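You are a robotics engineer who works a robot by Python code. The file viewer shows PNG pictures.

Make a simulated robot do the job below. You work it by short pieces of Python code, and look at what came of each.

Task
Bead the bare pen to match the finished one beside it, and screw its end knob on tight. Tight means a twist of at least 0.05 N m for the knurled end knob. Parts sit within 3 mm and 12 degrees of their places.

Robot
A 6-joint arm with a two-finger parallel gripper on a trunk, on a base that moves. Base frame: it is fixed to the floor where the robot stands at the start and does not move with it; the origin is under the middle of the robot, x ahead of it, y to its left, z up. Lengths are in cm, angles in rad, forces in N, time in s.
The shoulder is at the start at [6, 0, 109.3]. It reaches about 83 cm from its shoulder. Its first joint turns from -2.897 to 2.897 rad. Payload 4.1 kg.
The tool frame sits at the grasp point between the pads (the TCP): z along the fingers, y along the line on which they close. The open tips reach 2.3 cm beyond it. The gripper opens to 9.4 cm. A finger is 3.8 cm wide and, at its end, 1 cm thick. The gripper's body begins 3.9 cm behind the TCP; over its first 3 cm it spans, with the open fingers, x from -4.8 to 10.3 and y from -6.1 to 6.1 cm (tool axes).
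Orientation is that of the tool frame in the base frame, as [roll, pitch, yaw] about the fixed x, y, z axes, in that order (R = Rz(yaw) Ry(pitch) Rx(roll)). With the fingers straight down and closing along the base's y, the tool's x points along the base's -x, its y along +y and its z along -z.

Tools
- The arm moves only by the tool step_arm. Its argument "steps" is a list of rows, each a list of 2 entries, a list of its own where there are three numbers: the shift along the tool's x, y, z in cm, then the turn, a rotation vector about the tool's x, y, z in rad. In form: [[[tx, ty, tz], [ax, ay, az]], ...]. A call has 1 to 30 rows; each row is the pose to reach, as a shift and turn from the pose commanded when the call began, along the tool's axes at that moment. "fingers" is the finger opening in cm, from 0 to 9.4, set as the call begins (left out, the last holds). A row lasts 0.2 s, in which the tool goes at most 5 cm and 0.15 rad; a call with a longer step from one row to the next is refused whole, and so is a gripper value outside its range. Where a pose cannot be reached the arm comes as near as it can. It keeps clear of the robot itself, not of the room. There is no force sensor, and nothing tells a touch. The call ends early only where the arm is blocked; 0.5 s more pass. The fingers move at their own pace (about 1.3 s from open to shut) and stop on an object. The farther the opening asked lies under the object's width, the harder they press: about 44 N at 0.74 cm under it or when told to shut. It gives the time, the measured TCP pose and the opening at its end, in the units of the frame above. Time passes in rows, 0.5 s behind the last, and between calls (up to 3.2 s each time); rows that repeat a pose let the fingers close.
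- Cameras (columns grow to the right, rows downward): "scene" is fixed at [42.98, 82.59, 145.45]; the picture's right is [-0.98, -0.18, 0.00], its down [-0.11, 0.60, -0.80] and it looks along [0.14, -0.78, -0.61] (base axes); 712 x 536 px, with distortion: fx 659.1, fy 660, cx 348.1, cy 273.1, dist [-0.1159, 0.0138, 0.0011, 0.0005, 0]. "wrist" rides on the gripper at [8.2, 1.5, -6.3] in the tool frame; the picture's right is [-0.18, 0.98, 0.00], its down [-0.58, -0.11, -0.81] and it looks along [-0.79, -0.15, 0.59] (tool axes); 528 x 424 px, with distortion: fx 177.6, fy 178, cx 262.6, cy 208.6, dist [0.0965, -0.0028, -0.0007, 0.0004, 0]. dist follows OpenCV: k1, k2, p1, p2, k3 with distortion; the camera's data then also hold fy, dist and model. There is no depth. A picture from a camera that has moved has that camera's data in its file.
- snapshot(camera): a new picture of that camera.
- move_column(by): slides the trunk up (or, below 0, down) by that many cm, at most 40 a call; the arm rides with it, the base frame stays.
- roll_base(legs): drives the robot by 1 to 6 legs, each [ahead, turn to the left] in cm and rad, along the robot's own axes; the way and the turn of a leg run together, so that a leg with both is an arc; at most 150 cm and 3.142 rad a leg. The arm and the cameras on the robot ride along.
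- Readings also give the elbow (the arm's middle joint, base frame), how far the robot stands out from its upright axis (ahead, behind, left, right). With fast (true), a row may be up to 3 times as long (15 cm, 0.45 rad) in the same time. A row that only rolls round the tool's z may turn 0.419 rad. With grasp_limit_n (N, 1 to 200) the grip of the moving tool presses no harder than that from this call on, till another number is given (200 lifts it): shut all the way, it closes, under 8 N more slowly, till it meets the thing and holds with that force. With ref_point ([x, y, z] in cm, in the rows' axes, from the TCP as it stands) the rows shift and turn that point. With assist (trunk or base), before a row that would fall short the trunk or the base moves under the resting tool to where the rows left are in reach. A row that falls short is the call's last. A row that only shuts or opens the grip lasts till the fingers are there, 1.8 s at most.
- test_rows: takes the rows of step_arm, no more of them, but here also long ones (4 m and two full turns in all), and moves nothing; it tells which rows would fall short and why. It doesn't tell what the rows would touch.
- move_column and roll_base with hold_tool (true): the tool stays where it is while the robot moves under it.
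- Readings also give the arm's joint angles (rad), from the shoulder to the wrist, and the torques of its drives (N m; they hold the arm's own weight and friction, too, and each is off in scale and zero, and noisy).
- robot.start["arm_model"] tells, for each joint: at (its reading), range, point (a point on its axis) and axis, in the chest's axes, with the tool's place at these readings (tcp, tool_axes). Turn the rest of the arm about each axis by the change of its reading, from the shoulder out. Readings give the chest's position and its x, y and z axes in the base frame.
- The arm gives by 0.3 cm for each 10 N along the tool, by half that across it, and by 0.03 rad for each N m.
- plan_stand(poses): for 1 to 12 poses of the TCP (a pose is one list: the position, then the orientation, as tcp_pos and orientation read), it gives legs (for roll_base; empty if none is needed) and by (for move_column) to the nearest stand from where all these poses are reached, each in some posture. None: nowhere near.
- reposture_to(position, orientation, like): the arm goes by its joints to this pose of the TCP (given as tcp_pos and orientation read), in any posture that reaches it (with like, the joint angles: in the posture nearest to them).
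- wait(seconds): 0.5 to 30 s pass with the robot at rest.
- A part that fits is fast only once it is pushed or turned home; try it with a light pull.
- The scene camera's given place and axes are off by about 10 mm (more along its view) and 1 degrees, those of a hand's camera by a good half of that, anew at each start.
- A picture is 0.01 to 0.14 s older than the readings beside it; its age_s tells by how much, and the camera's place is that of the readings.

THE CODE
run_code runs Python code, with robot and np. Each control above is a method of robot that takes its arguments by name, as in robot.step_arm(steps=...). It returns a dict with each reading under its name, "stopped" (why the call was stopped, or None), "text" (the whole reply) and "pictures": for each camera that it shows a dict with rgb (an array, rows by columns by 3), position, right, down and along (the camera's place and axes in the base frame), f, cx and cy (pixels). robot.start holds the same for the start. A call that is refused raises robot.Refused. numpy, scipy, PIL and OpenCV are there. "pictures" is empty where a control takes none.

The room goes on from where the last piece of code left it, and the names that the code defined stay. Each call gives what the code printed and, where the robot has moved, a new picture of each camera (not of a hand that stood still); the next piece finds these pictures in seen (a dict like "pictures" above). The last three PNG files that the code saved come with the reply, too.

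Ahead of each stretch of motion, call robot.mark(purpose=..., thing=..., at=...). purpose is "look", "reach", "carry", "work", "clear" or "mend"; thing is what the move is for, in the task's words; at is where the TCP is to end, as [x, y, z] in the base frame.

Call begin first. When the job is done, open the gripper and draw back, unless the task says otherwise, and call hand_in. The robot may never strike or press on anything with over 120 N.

Request:
begin()

```text
The code runs in /workdir/runs/start0.
t: 0.0
tcp_pos: [41.42, -11.42, 116.49]
orientation: [-3.141, 0.0, -3.141]
finger_gap: 9.4
joint angles: [0.312, 0.01, 0.0, 1.857, 0.0, 1.276, -0.312]
joint torques: [0.16, -9.05, 0.59, -8.75, -0.12, -0.12, 0.12]
elbow: [9.74, -1.2, 140.49]
trunk travel left (down, up): [-52.3, 6.7]
robot x, y, heading: [-0.02, -0.06, 0.002]
stands out: [46.2, 25.5, 30.5, 26.8]
chest position: [-0.02, -0.05, 109.26]
chest axes: [[1.0, 0.0, 0.0], [0.0, 1.0, 0.0], [0.0, 0.0, 1.0]]
at 0 s; pictures: scene, wrist
```

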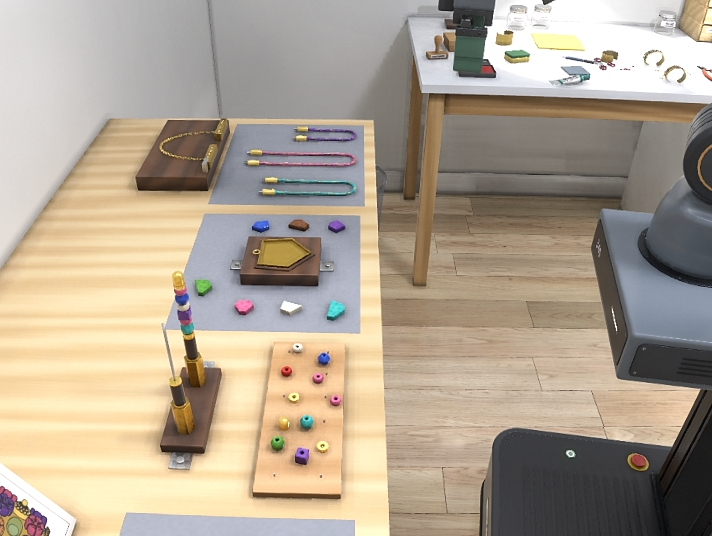

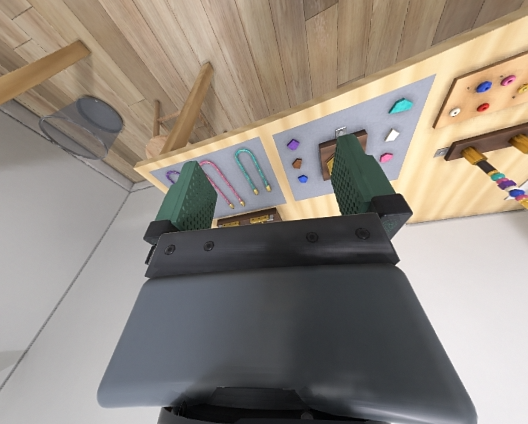

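```python
import cv2, json
from PIL import Image
s=robot.start
for k,v in s.items():
    if k!='pictures': print(k, v)
for c,p in s['pictures'].items():
    print(c,{k:v for k,v in p.items() if k!='rgb'})
def crop(rgb,x0,y0,x1,y1,sc,name):
    im=cv2.resize(rgb[y0:y1,x0:x1],None,fx=sc,fy=sc,interpolation=cv2.INTER_CUBIC)
    Image.fromarray(im).save(name)
sc=s['pictures']['scene']['rgb']
crop(sc,140,255,240,480,5,'a.png')
crop(sc,240,330,360,505,6,'b.png')
crop(s['pictures']['wrist']['rgb'],400,30,528,230,5,'c.png')
```

```text
stopped None
text t: 0.0
tcp_pos: [41.42, -11.42, 116.49]
orientation: [-3.141, 0.0, -3.141]
finger_gap: 9.4
joint angles: [0.312, 0.01, 0.0, 1.857, 0.0, 1.276, -0.312]
joint torques: [0.16, -9.05, 0.59, -8.75, -0.12, -0.12, 0.12]
elbow: [9.74, -1.2, 140.49]
trunk travel left (down, up): [-52.3, 6.7]
robot x, y, heading: [-0.02, -0.06, 0.002]
stands out: [46.2, 25.5, 30.5, 26.8]
chest position: [-0.02, -0.05, 109.26]
chest axes: [[1.0, 0.0, 0.0], [0.0, 1.0, 0.0], [0.0, 0.0, 1.0]]
t 0.0
tcp_pos [41.42, -11.42, 116.49]
orientation [-3.141, 0.0, -3.141]
finger_gap 9.4
joint angles [0.312, 0.01, 0.0, 1.857, 0.0, 1.276, -0.312]
joint torques [0.16, -9.05, 0.59, -8.75, -0.12, -0.12, 0.12]
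elbow [9.74, -1.2, 140.49]
trunk travel left (down, up) [-52.3, 6.7]
robot x, y, heading [-0.02, -0.06, 0.002]
stands out [46.2, 25.5, 30.5, 26.8]
chest position [-0.02, -0.05, 109.26]
chest axes [[1.0, 0.0, 0.0], [0.0, 1.0, 0.0], [0.0, 0.0, 1.0]]
arm_model {'at': [0.31294, 0.0096, 0.0, 1.85616, 0.0, 1.27566, -0.31294], 'range': [[-2.86234, 2.86234], [-1.46608, 2.05949], [0.0, 0.0], [0.03491, 2.56563], [-2.86234, 2.86234], [-2.00713, 2.00713], [-3.00197, 3.00197]], 'point': [[6.0, 0.0, -16.08], [6.0, 0.0, 0.01], [6.09, -0.03, 9.37], [9.73, -1.21, 31.19], [20.55, -4.71, 31.52], [41.4, -11.46, 24.86], [41.4, -11.46, 17.86]], 'axis': [[0.0, 0.0, -1.0], [0.3078, 0.9514, 0.0], [0.0, 0.0, 0.0], [0.3078, 0.9514, 0.0], [0.9103, -0.2945, -0.2908], [0.3078, 0.9514, 0.0], [0.0, 0.0, -1.0]], 'slides': [False, False, False, False, False, False, False], 'tcp': [41.4, -11.46, 7.16], 'tool_axes': [[-1.0, 0.0, 0.0], [0.0, 1.0, 0.0], [0.0, 0.0, -1.0]]}
scene {'position': array([ 42.98,  82.59, 145.45]), 'right': array([-0.9834, -0.1813,  0.    ]), 'down': array([-0.1097,  0.5951, -0.7962]), 'along': array([ 0.1444, -0.783 , -0.6051]), 'f': 659.1, 'cx': 348.1, 'cy': 273.1, 'fy': 660.0, 'dist': array([-0.1159,  0.0138,  0.0011,  0.0005,  0.    ]), 'model': 'radial', 'age_s': 0.097}
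wrist {'position': array([ 33.19,  -9.95, 122.76]), 'right': array([ 0.1849,  0.9828, -0.001 ]), 'down': array([ 0.5816, -0.1086,  0.8062]), 'along': array([ 0.7922, -0.1496, -0.5917]), 'f': 177.6, 'cx': 262.6, 'cy': 208.6, 'fy': 178.0, 'dist': array([ 0.0965, -0.0028, -0.0007,  0.0004,  0.    ]), 'model': 'radial', 'age_s': 0.027}
at 0 s; pictures: a.png, b.png, c.png
```

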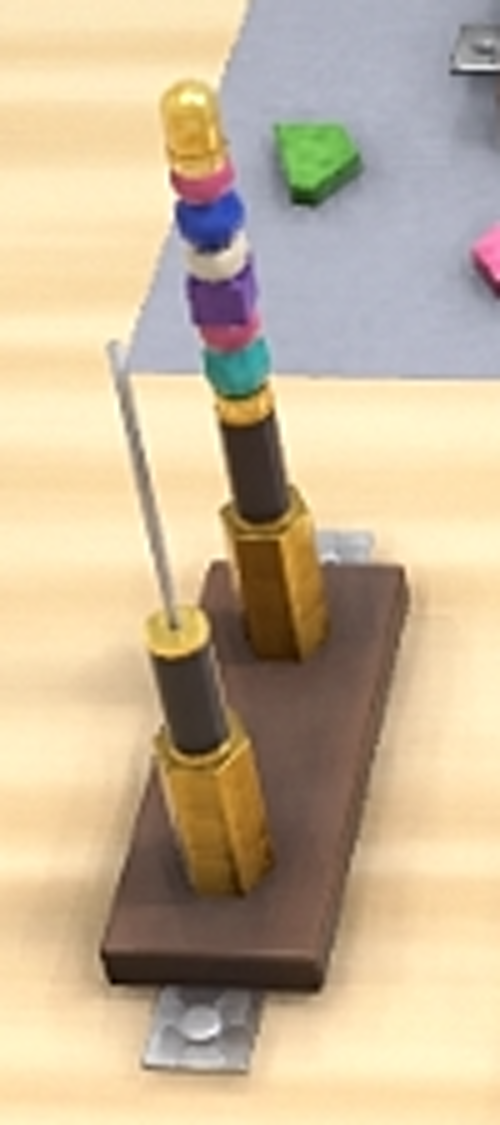

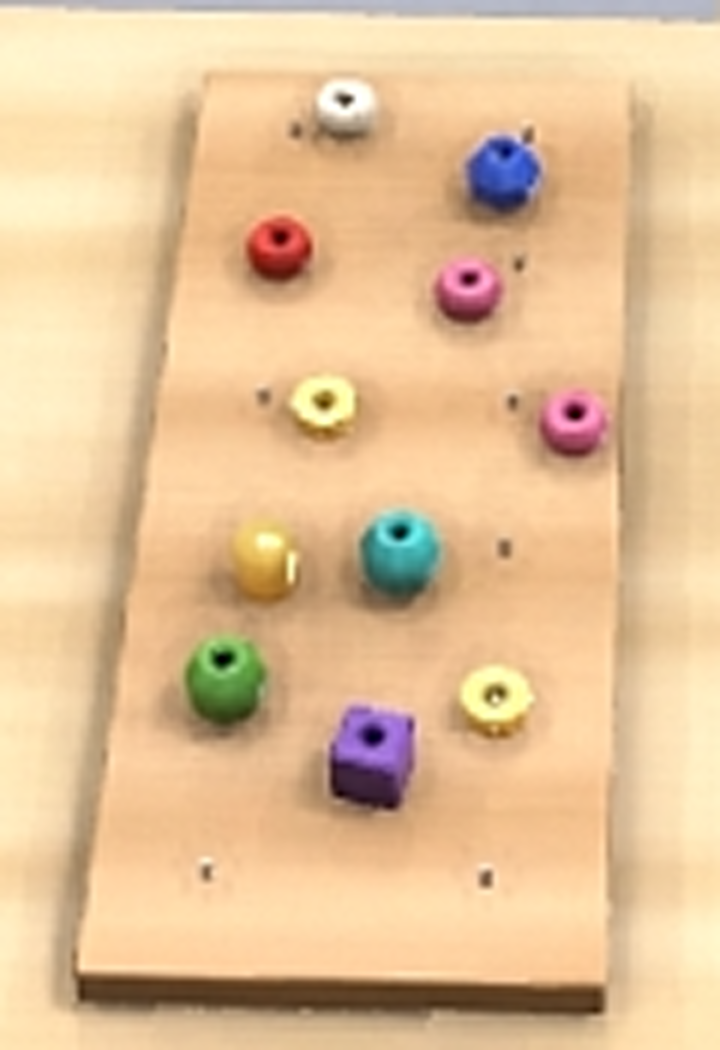

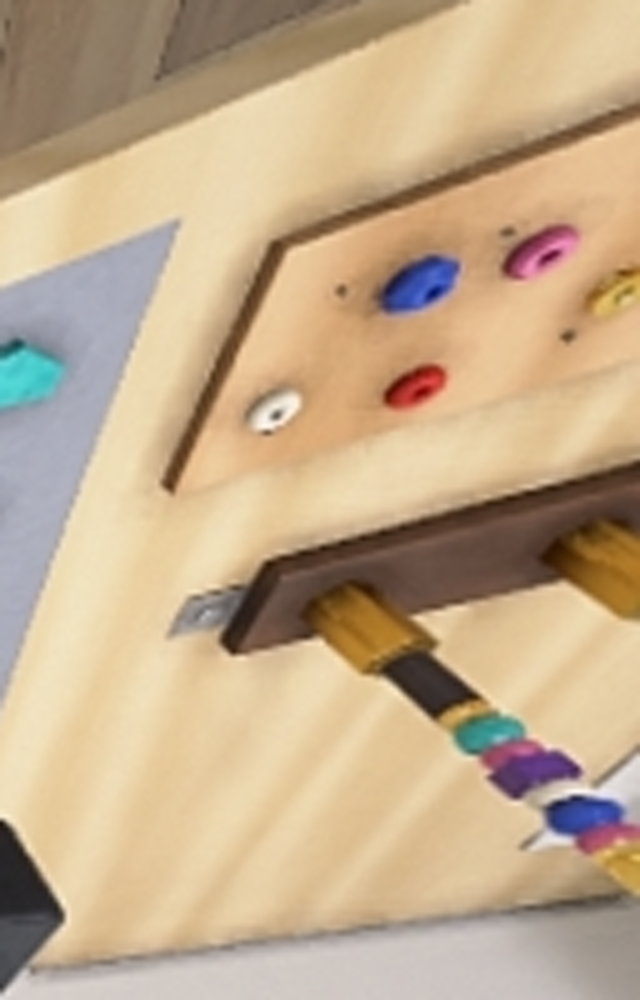

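```python
from scipy.spatial.transform import Rotation as Rot
from scipy.optimize import least_squares
np.set_printoptions(precision=3,suppress=True,linewidth=160)
def K(p): return np.array([[p['f'],0,p['cx']],[0,p['fy'],p['cy']],[0,0,1.]])
def camR(p):
    M=np.array([p['right'],p['down'],p['along']],float).T
    u,_,vt=np.linalg.svd(M); return u@vt
def ray(p,uv):
    n=cv2.undistortPointsIter(np.array([[uv]],float),K(p),np.array(p['dist'],float),None,None,(3,100,1e-10))[0,0]
    d=camR(p)@np.array([n[0],n[1],1.]); return np.array(p['position'],float),d/np.linalg.norm(d)
def proj(p,X):
    X=np.atleast_2d(np.array(X,float))
    Xc=(X-np.array(p['position']))@camR(p)
    return cv2.projectPoints(Xc,np.zeros(3),np.zeros(3),K(p),np.array(p['dist'],float))[0][:,0].squeeze()
def tri(obs):
    A=np.zeros((3,3));b=np.zeros(3);rs=[]
    for p,uv in obs:
        o,d=ray(p,uv);M=np.eye(3)-np.outer(d,d);A+=M;b+=M@o;rs.append((o,M))
    X=np.linalg.solve(A,b); return X,[round(float(np.linalg.norm(M@(X-o))),2) for o,M in rs]
def onz(p,uv,z):
    o,d=ray(p,uv); return o+d*(z-o[2])/d[2]
S0=s['pictures']['scene'];W0=s['pictures']['wrist']
def A(x,y): return (140+(x+.5)/5-.5,255+(y+.5)/5-.5)
def B(x,y): return (240+(x+.5)/6-.5,330+(y+.5)/6-.5)
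def C(x,y): return (400+(x+.5)/5-.5,30+(y+.5)/5-.5)
for n,a,b in [('white',B(345,100),C(277,414)),('blue',B(505,150),C(435,293)),('red',B(280,237),C(424,391)),('pink',B(469,278),C(548,257)),('corner',B(630,80),C(283,247)),('corner2',B(205,72),C(175,492)),('teal',A(238,368),C(490,735)),('bluepen',A(210,220),C(585,815)),('peg',B(527,132),C(343,291))]:
    print(n,tri([(S0,a),(W0,b)]))
crop(sc,165,262,205,350,12,'a.png')
```

```text
white (array([60.115, 22.59 , 85.736]), [0.81, 0.81])
blue (array([56.253, 24.071, 86.433]), [0.76, 0.76])
red (array([60.436, 26.888, 85.772]), [0.82, 0.82])
pink (array([56.354, 27.193, 85.744]), [0.76, 0.76])
corner (array([54.346, 19.802, 84.843]), [0.78, 0.78])
corner2 (array([63.528, 21.584, 84.92 ]), [0.92, 0.92])
teal (array([70.775, 30.895, 94.258]), [0.85, 0.85])
bluepen (array([70.764, 30.88 , 98.591]), [0.88, 0.88])
peg (array([56.153, 22.27 , 85.25 ]), [0.78, 0.78])
at 0 s; pictures: a.png
```

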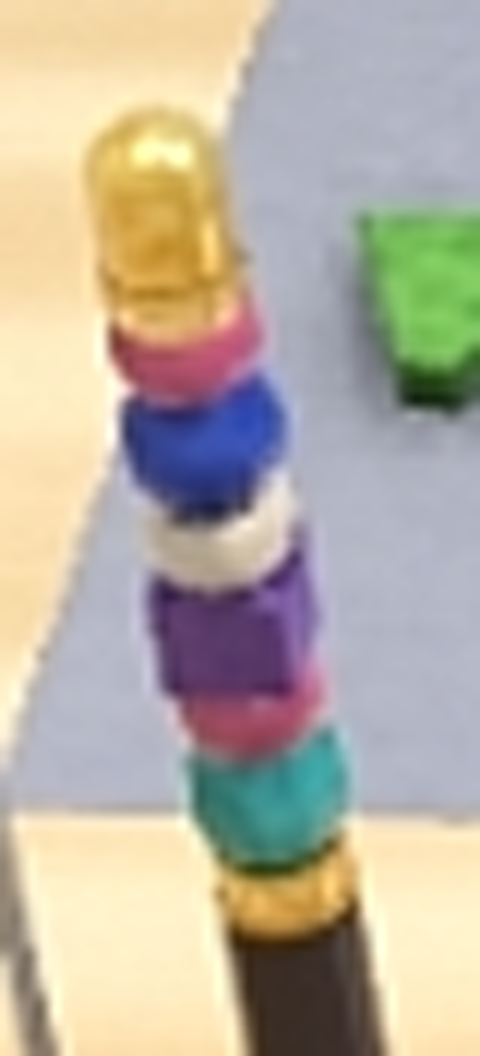

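```python
beadsS={'white':B(345,100),'blue':B(505,150),'red':B(280,237),'pinkA':B(469,278),'goldA':B(323,401),'pinkB':B(574,411),'knob':B(265,540),'teal':B(400,531),'green':B(222,658),'goldB':B(496,696),'purple':B(372,736)}
for n,uv in beadsS.items(): print(n,onz(S0,uv,86.8))
for uv in [(373,121),(380,300),(387,535),(108,119)]: print('table',onz(S0,uv,84.5))
for uv in [(495,432),(482,490),(520,428)]: print('base',onz(S0,uv,30),onz(S0,uv,20))
for uv in [(600,210),(622,340)]: print('chest',onz(S0,uv,93))
print('pen bases',onz(S0,A(283,635),86.3),onz(S0,A(230,872),86.3))
for z in [93,94,95]: print(z,'collar',onz(S0,A(177,628),z))
for z in [101,102,103,104]: print(z,'rodtop',onz(S0,A(116,345),z), 'knobtop',onz(S0,A(188,95),z))
w=W0['rgb']
crop(w,130,110,430,290,4,'a.png')
crop(sc,460,90,712,536,2,'b.png')
crop(sc,152,312,200,440,9,'c.png')
```

```text
white [60.611 23.149 86.8  ]
blue [56.919 24.011 86.8  ]
red [60.949 27.366 86.8  ]
pinkA [56.863 27.782 86.8  ]
goldA [58.976 31.581 86.8  ]
pinkB [54.051 30.924 86.8  ]
knob [59.202 35.225 86.8  ]
teal [56.721 34.528 86.8  ]
green [59.27  38.111 86.8  ]
goldB [54.095 38.018 86.8  ]
purple [56.121 39.321 86.8  ]
table [ 62.188 -51.983  84.5  ]
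table [51.803  9.217 84.5  ]
table [45.679 46.184 84.5  ]
table [121.987 -43.496  84.5  ]
base [ 27.938 -15.516  30.   ] [ 26.635 -24.014  20.   ]
base [30.341  0.192 30.   ] [29.246 -6.945 20.   ]
base [ 22.389 -17.597  30.   ] [ 20.605 -26.275  20.   ]
chest [20.342 -8.062 93.   ]
chest [21.286 21.664 93.   ]
pen bases [71.465 31.064 86.3  ] [70.038 38.335 86.3  ]
93 collar [70.615 37.156 93.   ]
94 collar [70.089 38.023 94.   ]
95 collar [69.562 38.889 95.   ]
101 rodtop [ 70.671  36.874 101.   ] knobtop [ 72.442  28.634 101.   ]
102 rodtop [ 70.048  37.902 102.   ] knobtop [ 71.779  29.848 102.   ]
103 rodtop [ 69.425  38.931 103.   ] knobtop [ 71.116  31.061 103.   ]
104 rodtop [ 68.802  39.959 104.   ] knobtop [ 70.453  32.275 104.   ]
at 0 s; pictures: a.png, b.png, c.png
```

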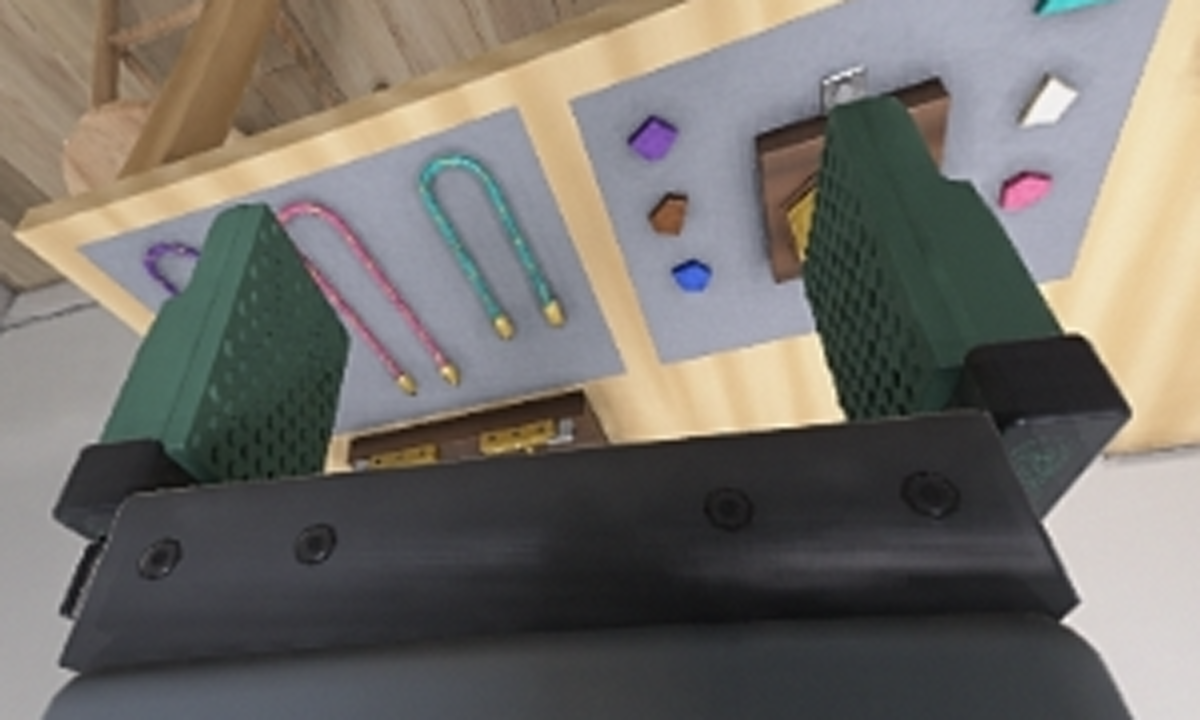

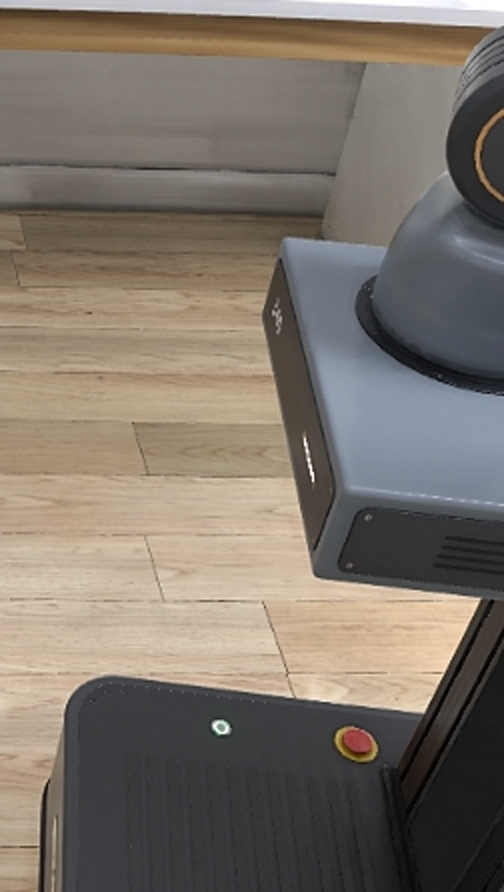

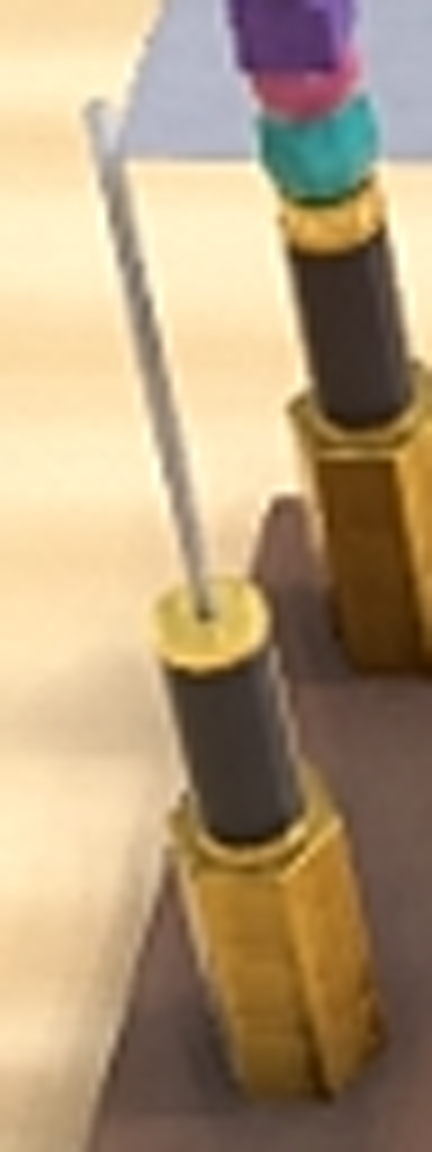

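```python
LOG=[]
def keep(r,tag,pics=None):
    d={k:v for k,v in r.items() if k not in('text',)}
    d['tag']=tag; LOG.append(d); 
    print(len(LOG)-1,tag,'stop',r['stopped'],'tcp',r['tcp_pos'],r['orientation'],'gap',r['finger_gap'],'j',r['joint angles'],'tq',r['joint torques'],'pics',list(r['pictures']))
    return d
keep(s,'start')
robot.mark(purpose='reach',thing='bead board and bare pen',at=[57.8,23.7,116.5])
r=robot.roll_base(legs=[[6,0.6],[14,0]])
keep(r,'rolled'); print(r['text'])
```

```text
0 start stop None tcp [41.42, -11.42, 116.49] [-3.141, 0.0, -3.141] gap 9.4 j [0.312, 0.01, 0.0, 1.857, 0.0, 1.276, -0.312] tq [0.16, -9.05, 0.59, -8.75, -0.12, -0.12, 0.12] pics ['scene', 'wrist']
1 rolled stop None tcp [57.76, 23.77, 116.42] [3.141, -0.001, -2.539] gap 9.4 j [0.314, 0.009, 0.0, 1.857, 0.0, 1.276, -0.314] tq [0.3, -8.88, 0.52, -8.68, -0.12, -0.1, 0.12] pics []
t: 3.2
tcp_pos: [57.76, 23.77, 116.42]
orientation: [3.141, -0.001, -2.539]
finger_gap: 9.4
joint angles: [0.314, 0.009, 0.0, 1.857, 0.0, 1.276, -0.314]
joint torques: [0.3, -8.88, 0.52, -8.68, -0.12, -0.1, 0.12]
elbow: [25.87, 14.28, 140.65]
trunk travel left (down, up): [-52.3, 6.7]
robot x, y, heading: [17.27, 9.84, 0.609]
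stands out: [46.2, 26.1, 30.5, 26.8]
chest position: [17.11, 9.77, 109.27]
chest axes: [[0.8223, 0.5691, -0.0005], [-0.5691, 0.8223, -0.0001], [0.0004, 0.0003, 1.0]]
at 3 s; pictures: scene, wrist
```

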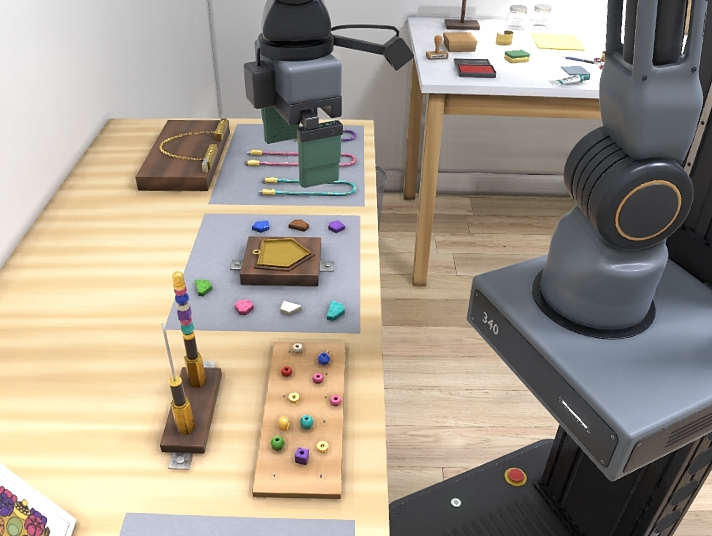

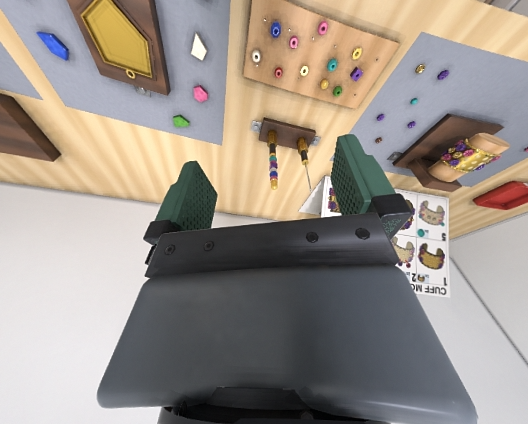

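```python
def snap(tag,cams=('scene','wrist')):
    pics={}
    for c in cams:
        r=robot.snapshot(camera=c); pics.update(r['pictures'])
    r=dict(r); r['pictures']=pics
    return r
r=snap('x'); print(r.keys()); print(r['text'])
LOG[1]['pictures']=dict(seen)
S1=seen['scene'];W1=seen['wrist']
print({k:v for k,v in W1.items() if k!='rgb'})
print({k:v for k,v in r['pictures']['wrist'].items() if k!='rgb'})
print(np.abs(r['pictures']['wrist']['rgb'].astype(float)-W1['rgb']).mean(), np.abs(r['pictures']['scene']['rgb'].astype(float)-S1['rgb']).mean())
crop(S1['rgb'],230,0,430,200,5,'a.png')
crop(W1['rgb'],235,0,405,115,7,'b.png')
crop(W1['rgb'],240,110,330,200,10,'c.png')
```

```text
dict_keys(['stopped', 'text', 'taken', 'pictures'])
taken
{'position': array([ 50.01,  20.49, 122.72]), 'right': array([-0.408,  0.913,  0.   ]), 'down': array([0.539, 0.241, 0.807]), 'along': array([ 0.737,  0.33 , -0.591]), 'f': 177.6, 'cx': 262.6, 'cy': 208.6, 'fy': 178.0, 'dist': array([ 0.097, -0.003, -0.001,  0.   ,  0.   ]), 'model': 'radial', 'age_s': 0.037}
{'position': array([ 50.01,  20.49, 122.72]), 'right': array([-0.408,  0.913,  0.   ]), 'down': array([0.539, 0.241, 0.807]), 'along': array([ 0.737,  0.33 , -0.591]), 'f': 177.6, 'cx': 262.6, 'cy': 208.6, 'fy': 178.0, 'dist': array([ 0.097, -0.003, -0.001,  0.   ,  0.   ]), 'model': 'radial', 'age_s': 0.037}
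17.523178423384792 0.7921470596455923
at 3 s; pictures: a.png, b.png, c.png
```

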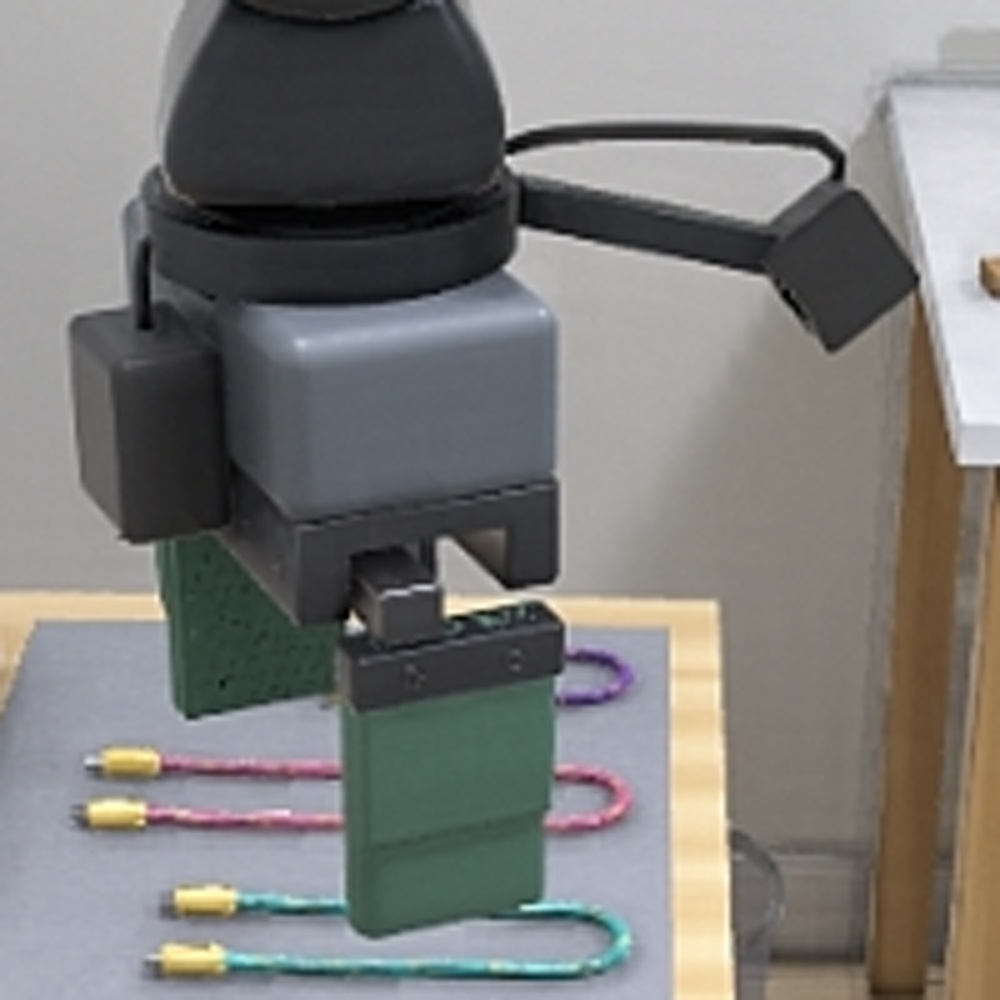

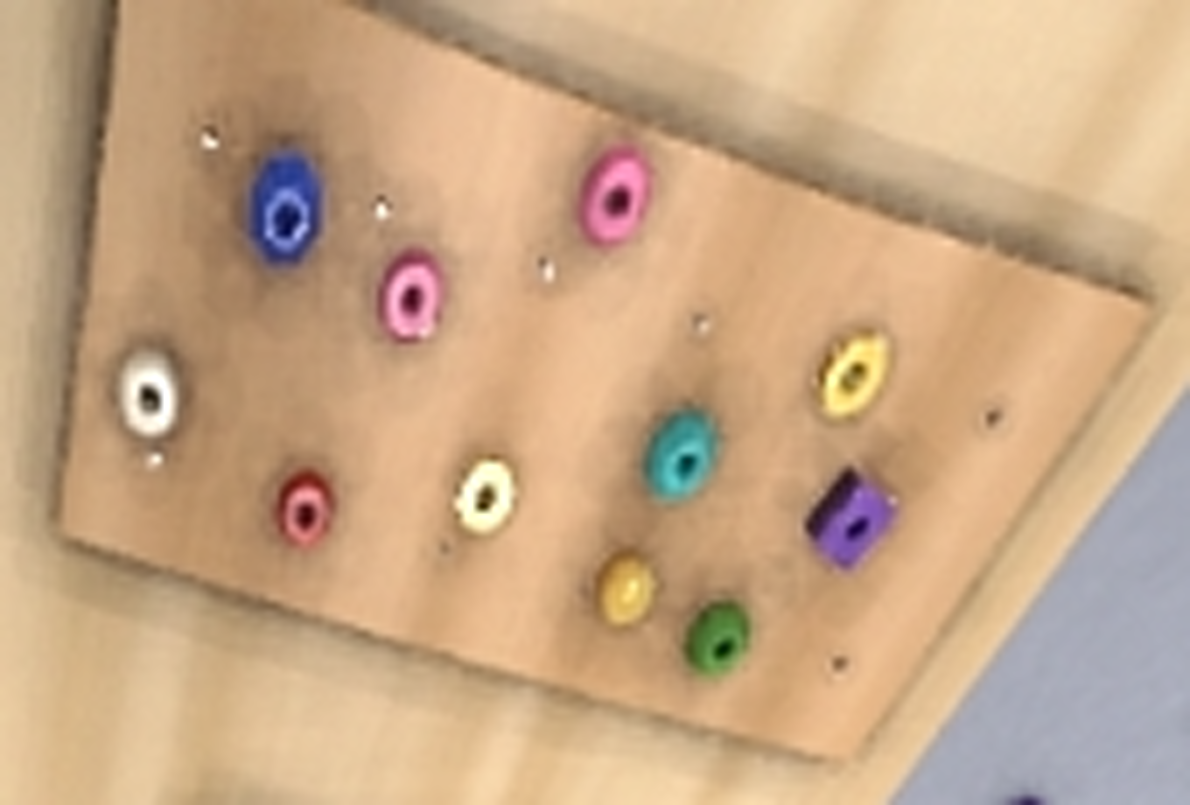

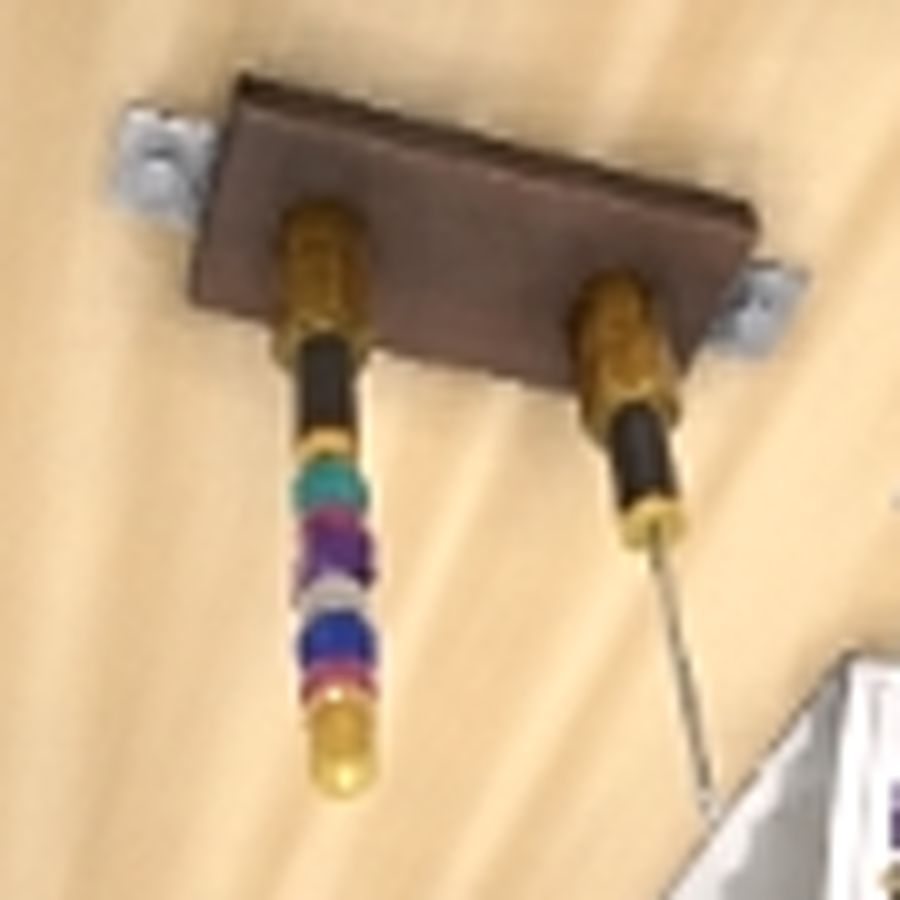

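```python
def Rtool(az):  # az: azimuth (deg) of the tool's +x, fingers down
    a=np.radians(az); x=np.array([np.cos(a),np.sin(a),0]); z=np.array([0,0,-1.]); return np.array([x,np.cross(z,x),z]).T
def Rread(r): return Rot.from_euler('xyz',r['orientation']).as_matrix()
def azof(R): return np.degrees(np.arctan2(R[1,0],R[0,0]))%360
CMD={'p':np.array(LOG[1]['tcp_pos'],float),'R':Rread(LOG[1])}
CMD['az']=azof(CMD['R'])
def rows_for(poses):
    return [[[float(v) for v in CMD['R'].T@(p-CMD['p'])],[float(v) for v in Rot.from_matrix(CMD['R'].T@R).as_rotvec()]] for p,R in poses]
def send(poses,az,tag,**kw):
    r=robot.step_arm(steps=rows_for(poses),**kw)
    CMD['p']=np.array(poses[-1][0],float);CMD['R']=poses[-1][1];CMD['az']=az
    r=dict(r)
    d=keep(r,tag); d['cmd']=(CMD['p'].copy(),CMD['R'].copy())
    print('   resid',np.array(r['tcp_pos'])-CMD['p'],Rot.from_matrix(Rread(r)@CMD['R'].T).as_rotvec())
    return d
def path(wps,v=2.5,w=7.5,blend=1.5,nmin=2):
    # polyline through (x,y,z,az), corners rounded, eased in and out; v cm/row, w deg/row at the most
    P=np.array([[*CMD['p'],CMD['az']]]+[list(q) for q in wps],float)
    seg=np.maximum(np.linalg.norm(np.diff(P[:,:3],axis=0),axis=1)/v,np.abs(np.diff(P[:,3]))/w)+1e-6
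    T=np.r_[0,np.cumsum(seg)]; L=T[-1]
    ramp=min(2.0,L); tot=L+ramp; n=max(nmin,int(np.ceil(tot)))
    def sfun(t):
        if t<ramp: return t*t/(2*ramp)
        if t>tot-ramp: return L-(tot-t)**2/(2*ramp)
        return t-ramp/2
    def at(u): return np.array([np.interp(u,T,P[:,i]) for i in range(4)])
    out=[]
    for k in range(1,n+1):
        u=sfun(tot*k/n); h=min(blend/2,u,L-u)
        out.append(np.mean([at(u+e) for e in np.linspace(-h,h,9)],axis=0))
    out[-1]=P[-1]
    return np.array(out)
def go(wps,tag,v=2.5,w=7.5,blend=1.5,hold=0,nmin=2,**kw):
    Q=path(wps,v,w,blend,nmin)
    poses=[(q[:3],Rtool(q[3])) for q in Q]; poses+= [poses[-1]]*hold
    assert len(poses)<=30,len(poses)
    return send(poses,Q[-1,3],tag,**kw)
def pics(d,cams=('scene','wrist')):
    d['pictures']=snap('',cams)['pictures']; return d
print(CMD)
robot.mark(purpose='look',thing='finished pen',at=[63.5,29.5,104.8])
d=pics(go([(63.5,29.5,104.8,200)],'look1',fingers=5.5))
crop(d['pictures']['wrist']['rgb'],180,90,380,250,6,'a.png')
```

```text
{'p': array([ 57.76,  23.77, 116.42]), 'R': array([[-0.824, -0.567, -0.001],
       [-0.567,  0.824, -0.   ],
       [ 0.001,  0.001, -1.   ]]), 'az': np.float64(214.52601581628397)}
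2 look1 stop None tcp [63.35, 29.65, 104.75] [-3.139, 0.0, -2.784] gap 5.52 j [0.227, 0.347, 0.0, 1.784, -0.002, 1.011, 0.024] tq [0.44, -13.34, 0.37, -7.88, -0.08, -0.19, 0.07] pics []
   resid [-0.15  0.15 -0.05] [-0.002 -0.001  0.009]
at 5 s; pictures: scene, wrist, a.png
```

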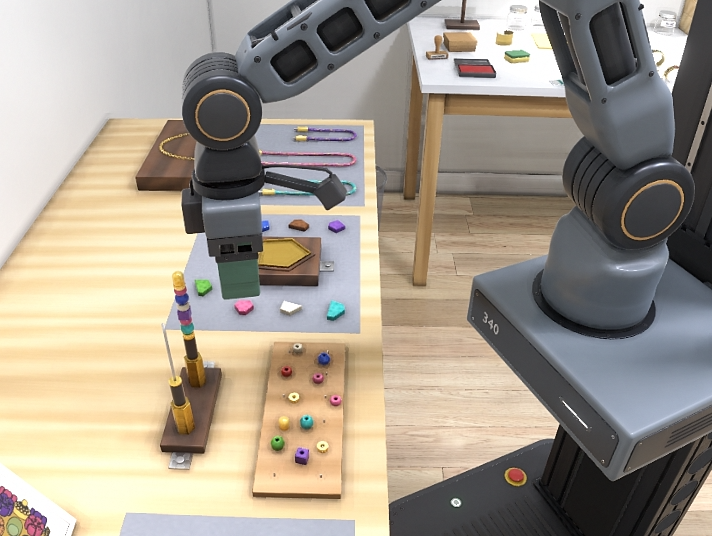

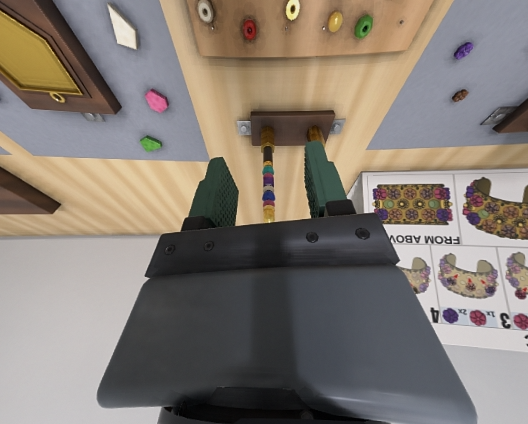

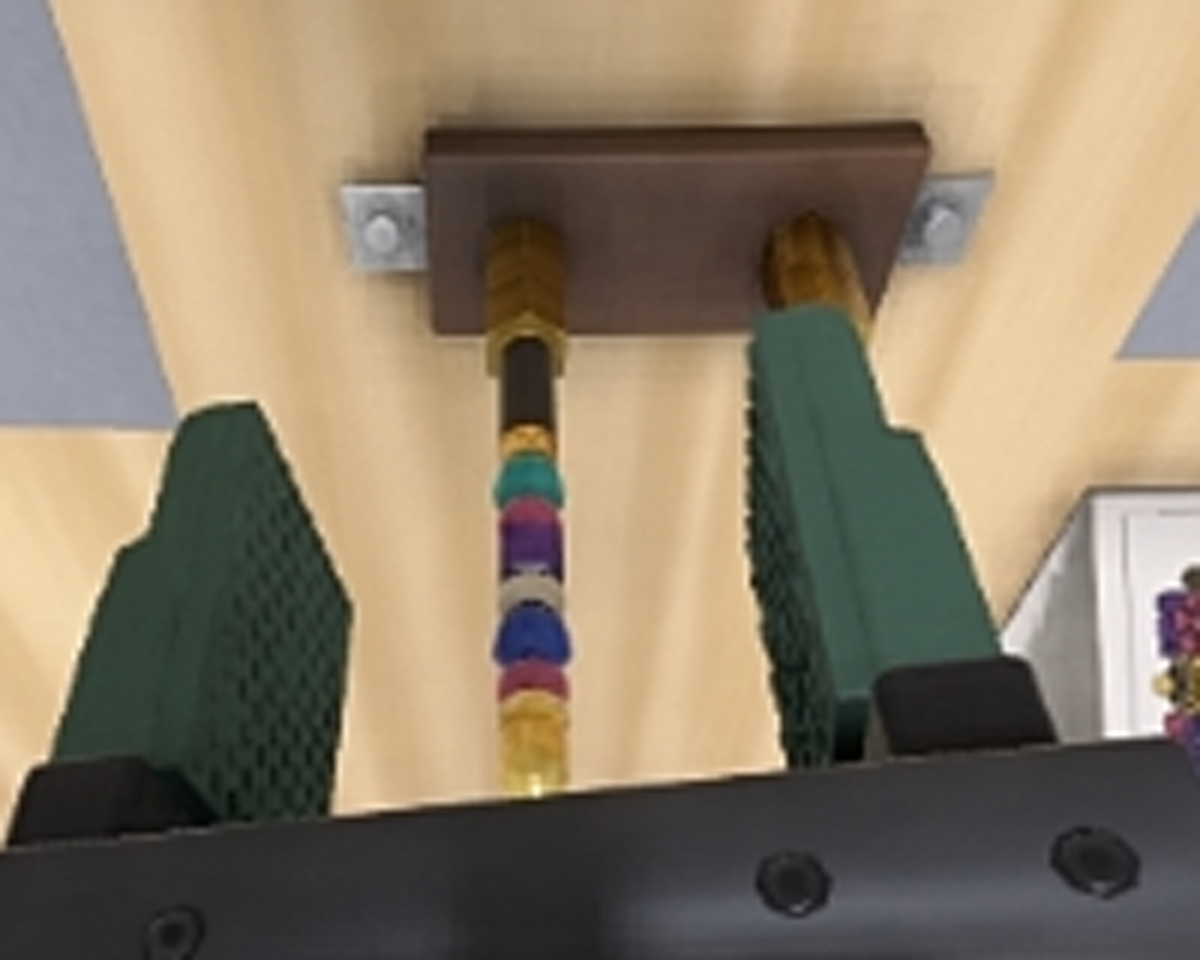

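```python
def avgsnap(cam,n=6):
    ps=[robot.snapshot(camera=cam)['pictures'][cam] for _ in range(n)]
    p=dict(ps[-1]); 
    print(cam,[round(float(q['rgb'].mean()),1) for q in ps])
    p['rgb']=np.clip(np.mean([q['rgb'].astype(float) for q in ps],axis=0)+.5,0,255).astype(np.uint8); return p
W2=avgsnap('wrist'); S2=avgsnap('scene')
LOG[2]['pictures']={'wrist':W2,'scene':S2}
def cropL(rgb,x0,y0,x1,y1,sc,interp=cv2.INTER_LANCZOS4): return cv2.resize(rgb[y0:y1,x0:x1],None,fx=sc,fy=sc,interpolation=interp)
a=cropL(W2['rgb'],252,140,286,228,13)[::-1,::-1]; b=cropL(S2['rgb'],167,264,201,352,13)
c=cropL(S2['rgb'],158,318,192,406,13)
Image.fromarray(np.hstack([a,b,c])).save('a.png')
a=cropL(S2['rgb'],272,385,334,470,13); b=cropL(W2['rgb'],280,0,350,42,13)
Image.fromarray(a).save('b.png');Image.fromarray(b).save('c.png')
```

```text
wrist [137.3, 152.4, 139.7, 139.0, 140.8, 134.0]
scene [153.4, 153.4, 153.4, 153.4, 153.4, 153.4]
at 5 s; pictures: a.png, b.png, c.png
```

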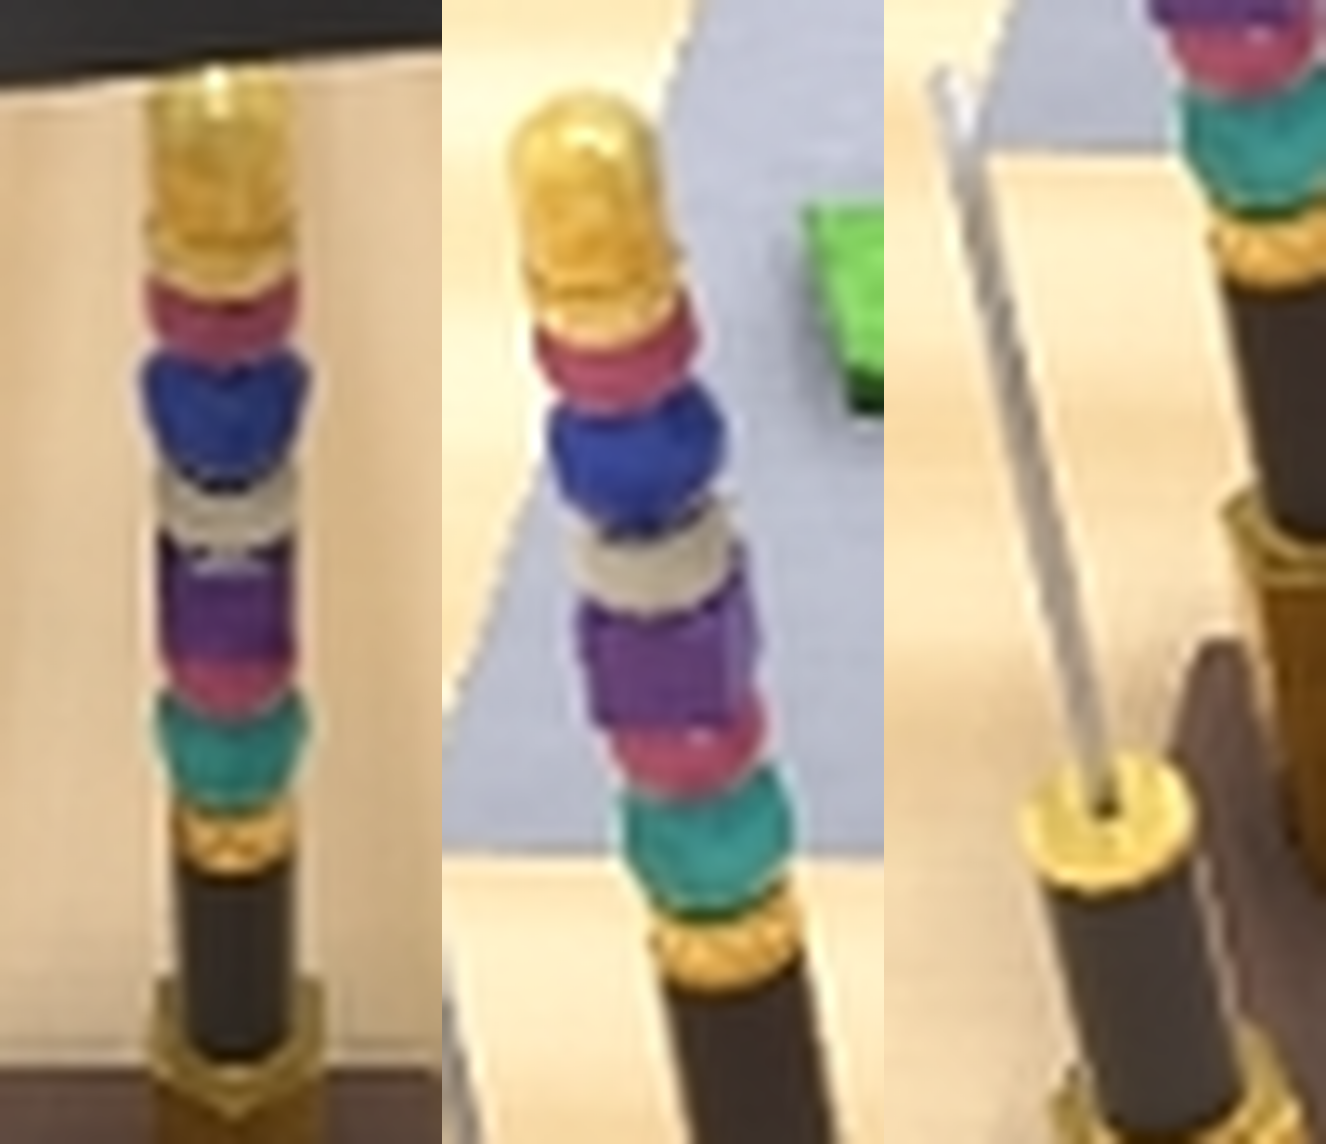

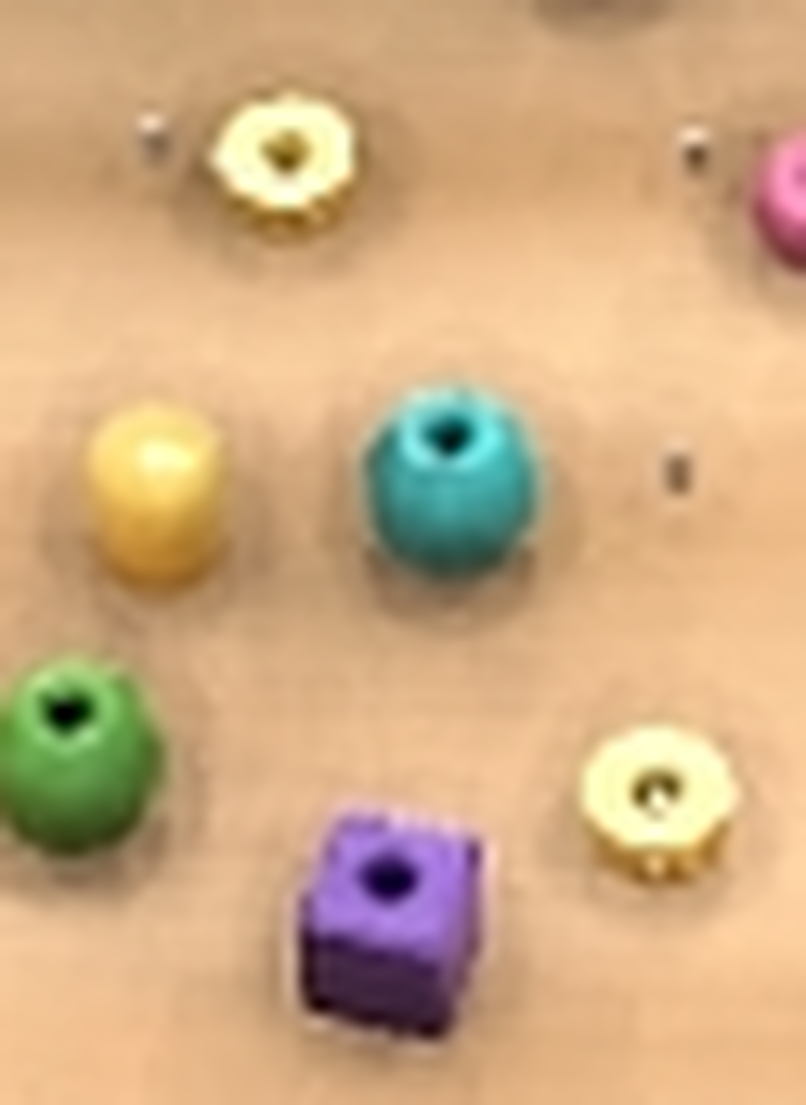

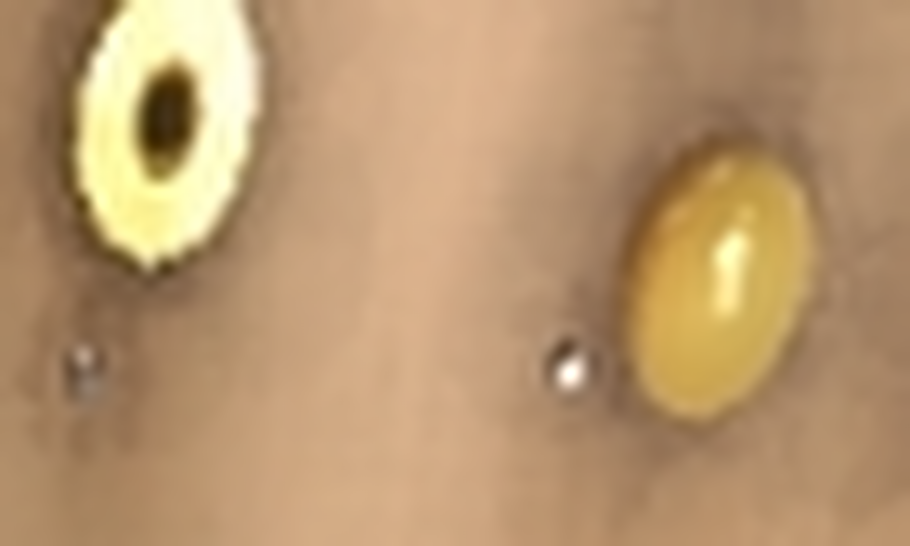

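```python
from PIL import ImageDraw
def show(p,box,sc,name=None,marks=None,grid=10,gamma=1.0):
    x0,y0,x1,y1=box
    im=cropL(p['rgb'],x0,y0,x1,y1,sc,cv2.INTER_CUBIC)
    if gamma!=1: im=(255*(im/255.)**gamma).astype(np.uint8)
    I=Image.fromarray(im);D=ImageDraw.Draw(I)
    f=lambda u,v:((u-x0+.5)*sc-.5,(v-y0+.5)*sc-.5)
    if grid:
        for u in range((x0//grid+1)*grid,x1,grid):
            D.line([f(u,y0-.5),(f(u,y0)[0],8)],fill=(255,0,0));D.text((f(u,y0)[0]+2,8),str(u),fill=(255,0,0))
        for v in range((y0//grid+1)*grid,y1,grid):
            D.line([f(x0-.5,v),(8,f(x0,v)[1])],fill=(255,0,0));D.text((9,f(x0,v)[1]-4),str(v),fill=(255,0,0))
    for m in (marks or []):
        if isinstance(m,tuple) and isinstance(m[0],str):
            x,y=f(*m[1]);D.line([x-5,y,x+5,y],fill=(0,255,0));D.line([x,y-5,x,y+5],fill=(0,255,0));D.text((x+6,y+4),m[0],fill=(0,120,255))
        else:
            for q in np.atleast_2d(m):
                x,y=f(*q);D.ellipse([x-.8,y-.8,x+.8,y+.8],fill=(255,0,0))
    if name: I.save(name)
    return np.array(I)
def unc(box,sc): return lambda x,y:(box[0]+(x+.5)/sc-.5,box[1]+(y+.5)/sc-.5)
show(W2,(180,0,420,65),6,'a.png');show(S2,(150,350,240,480),9,'b.png');show(S2,(195,170,365,340),7,'c.png')
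```

```text
at 5 s; pictures: a.png, b.png, c.png
```

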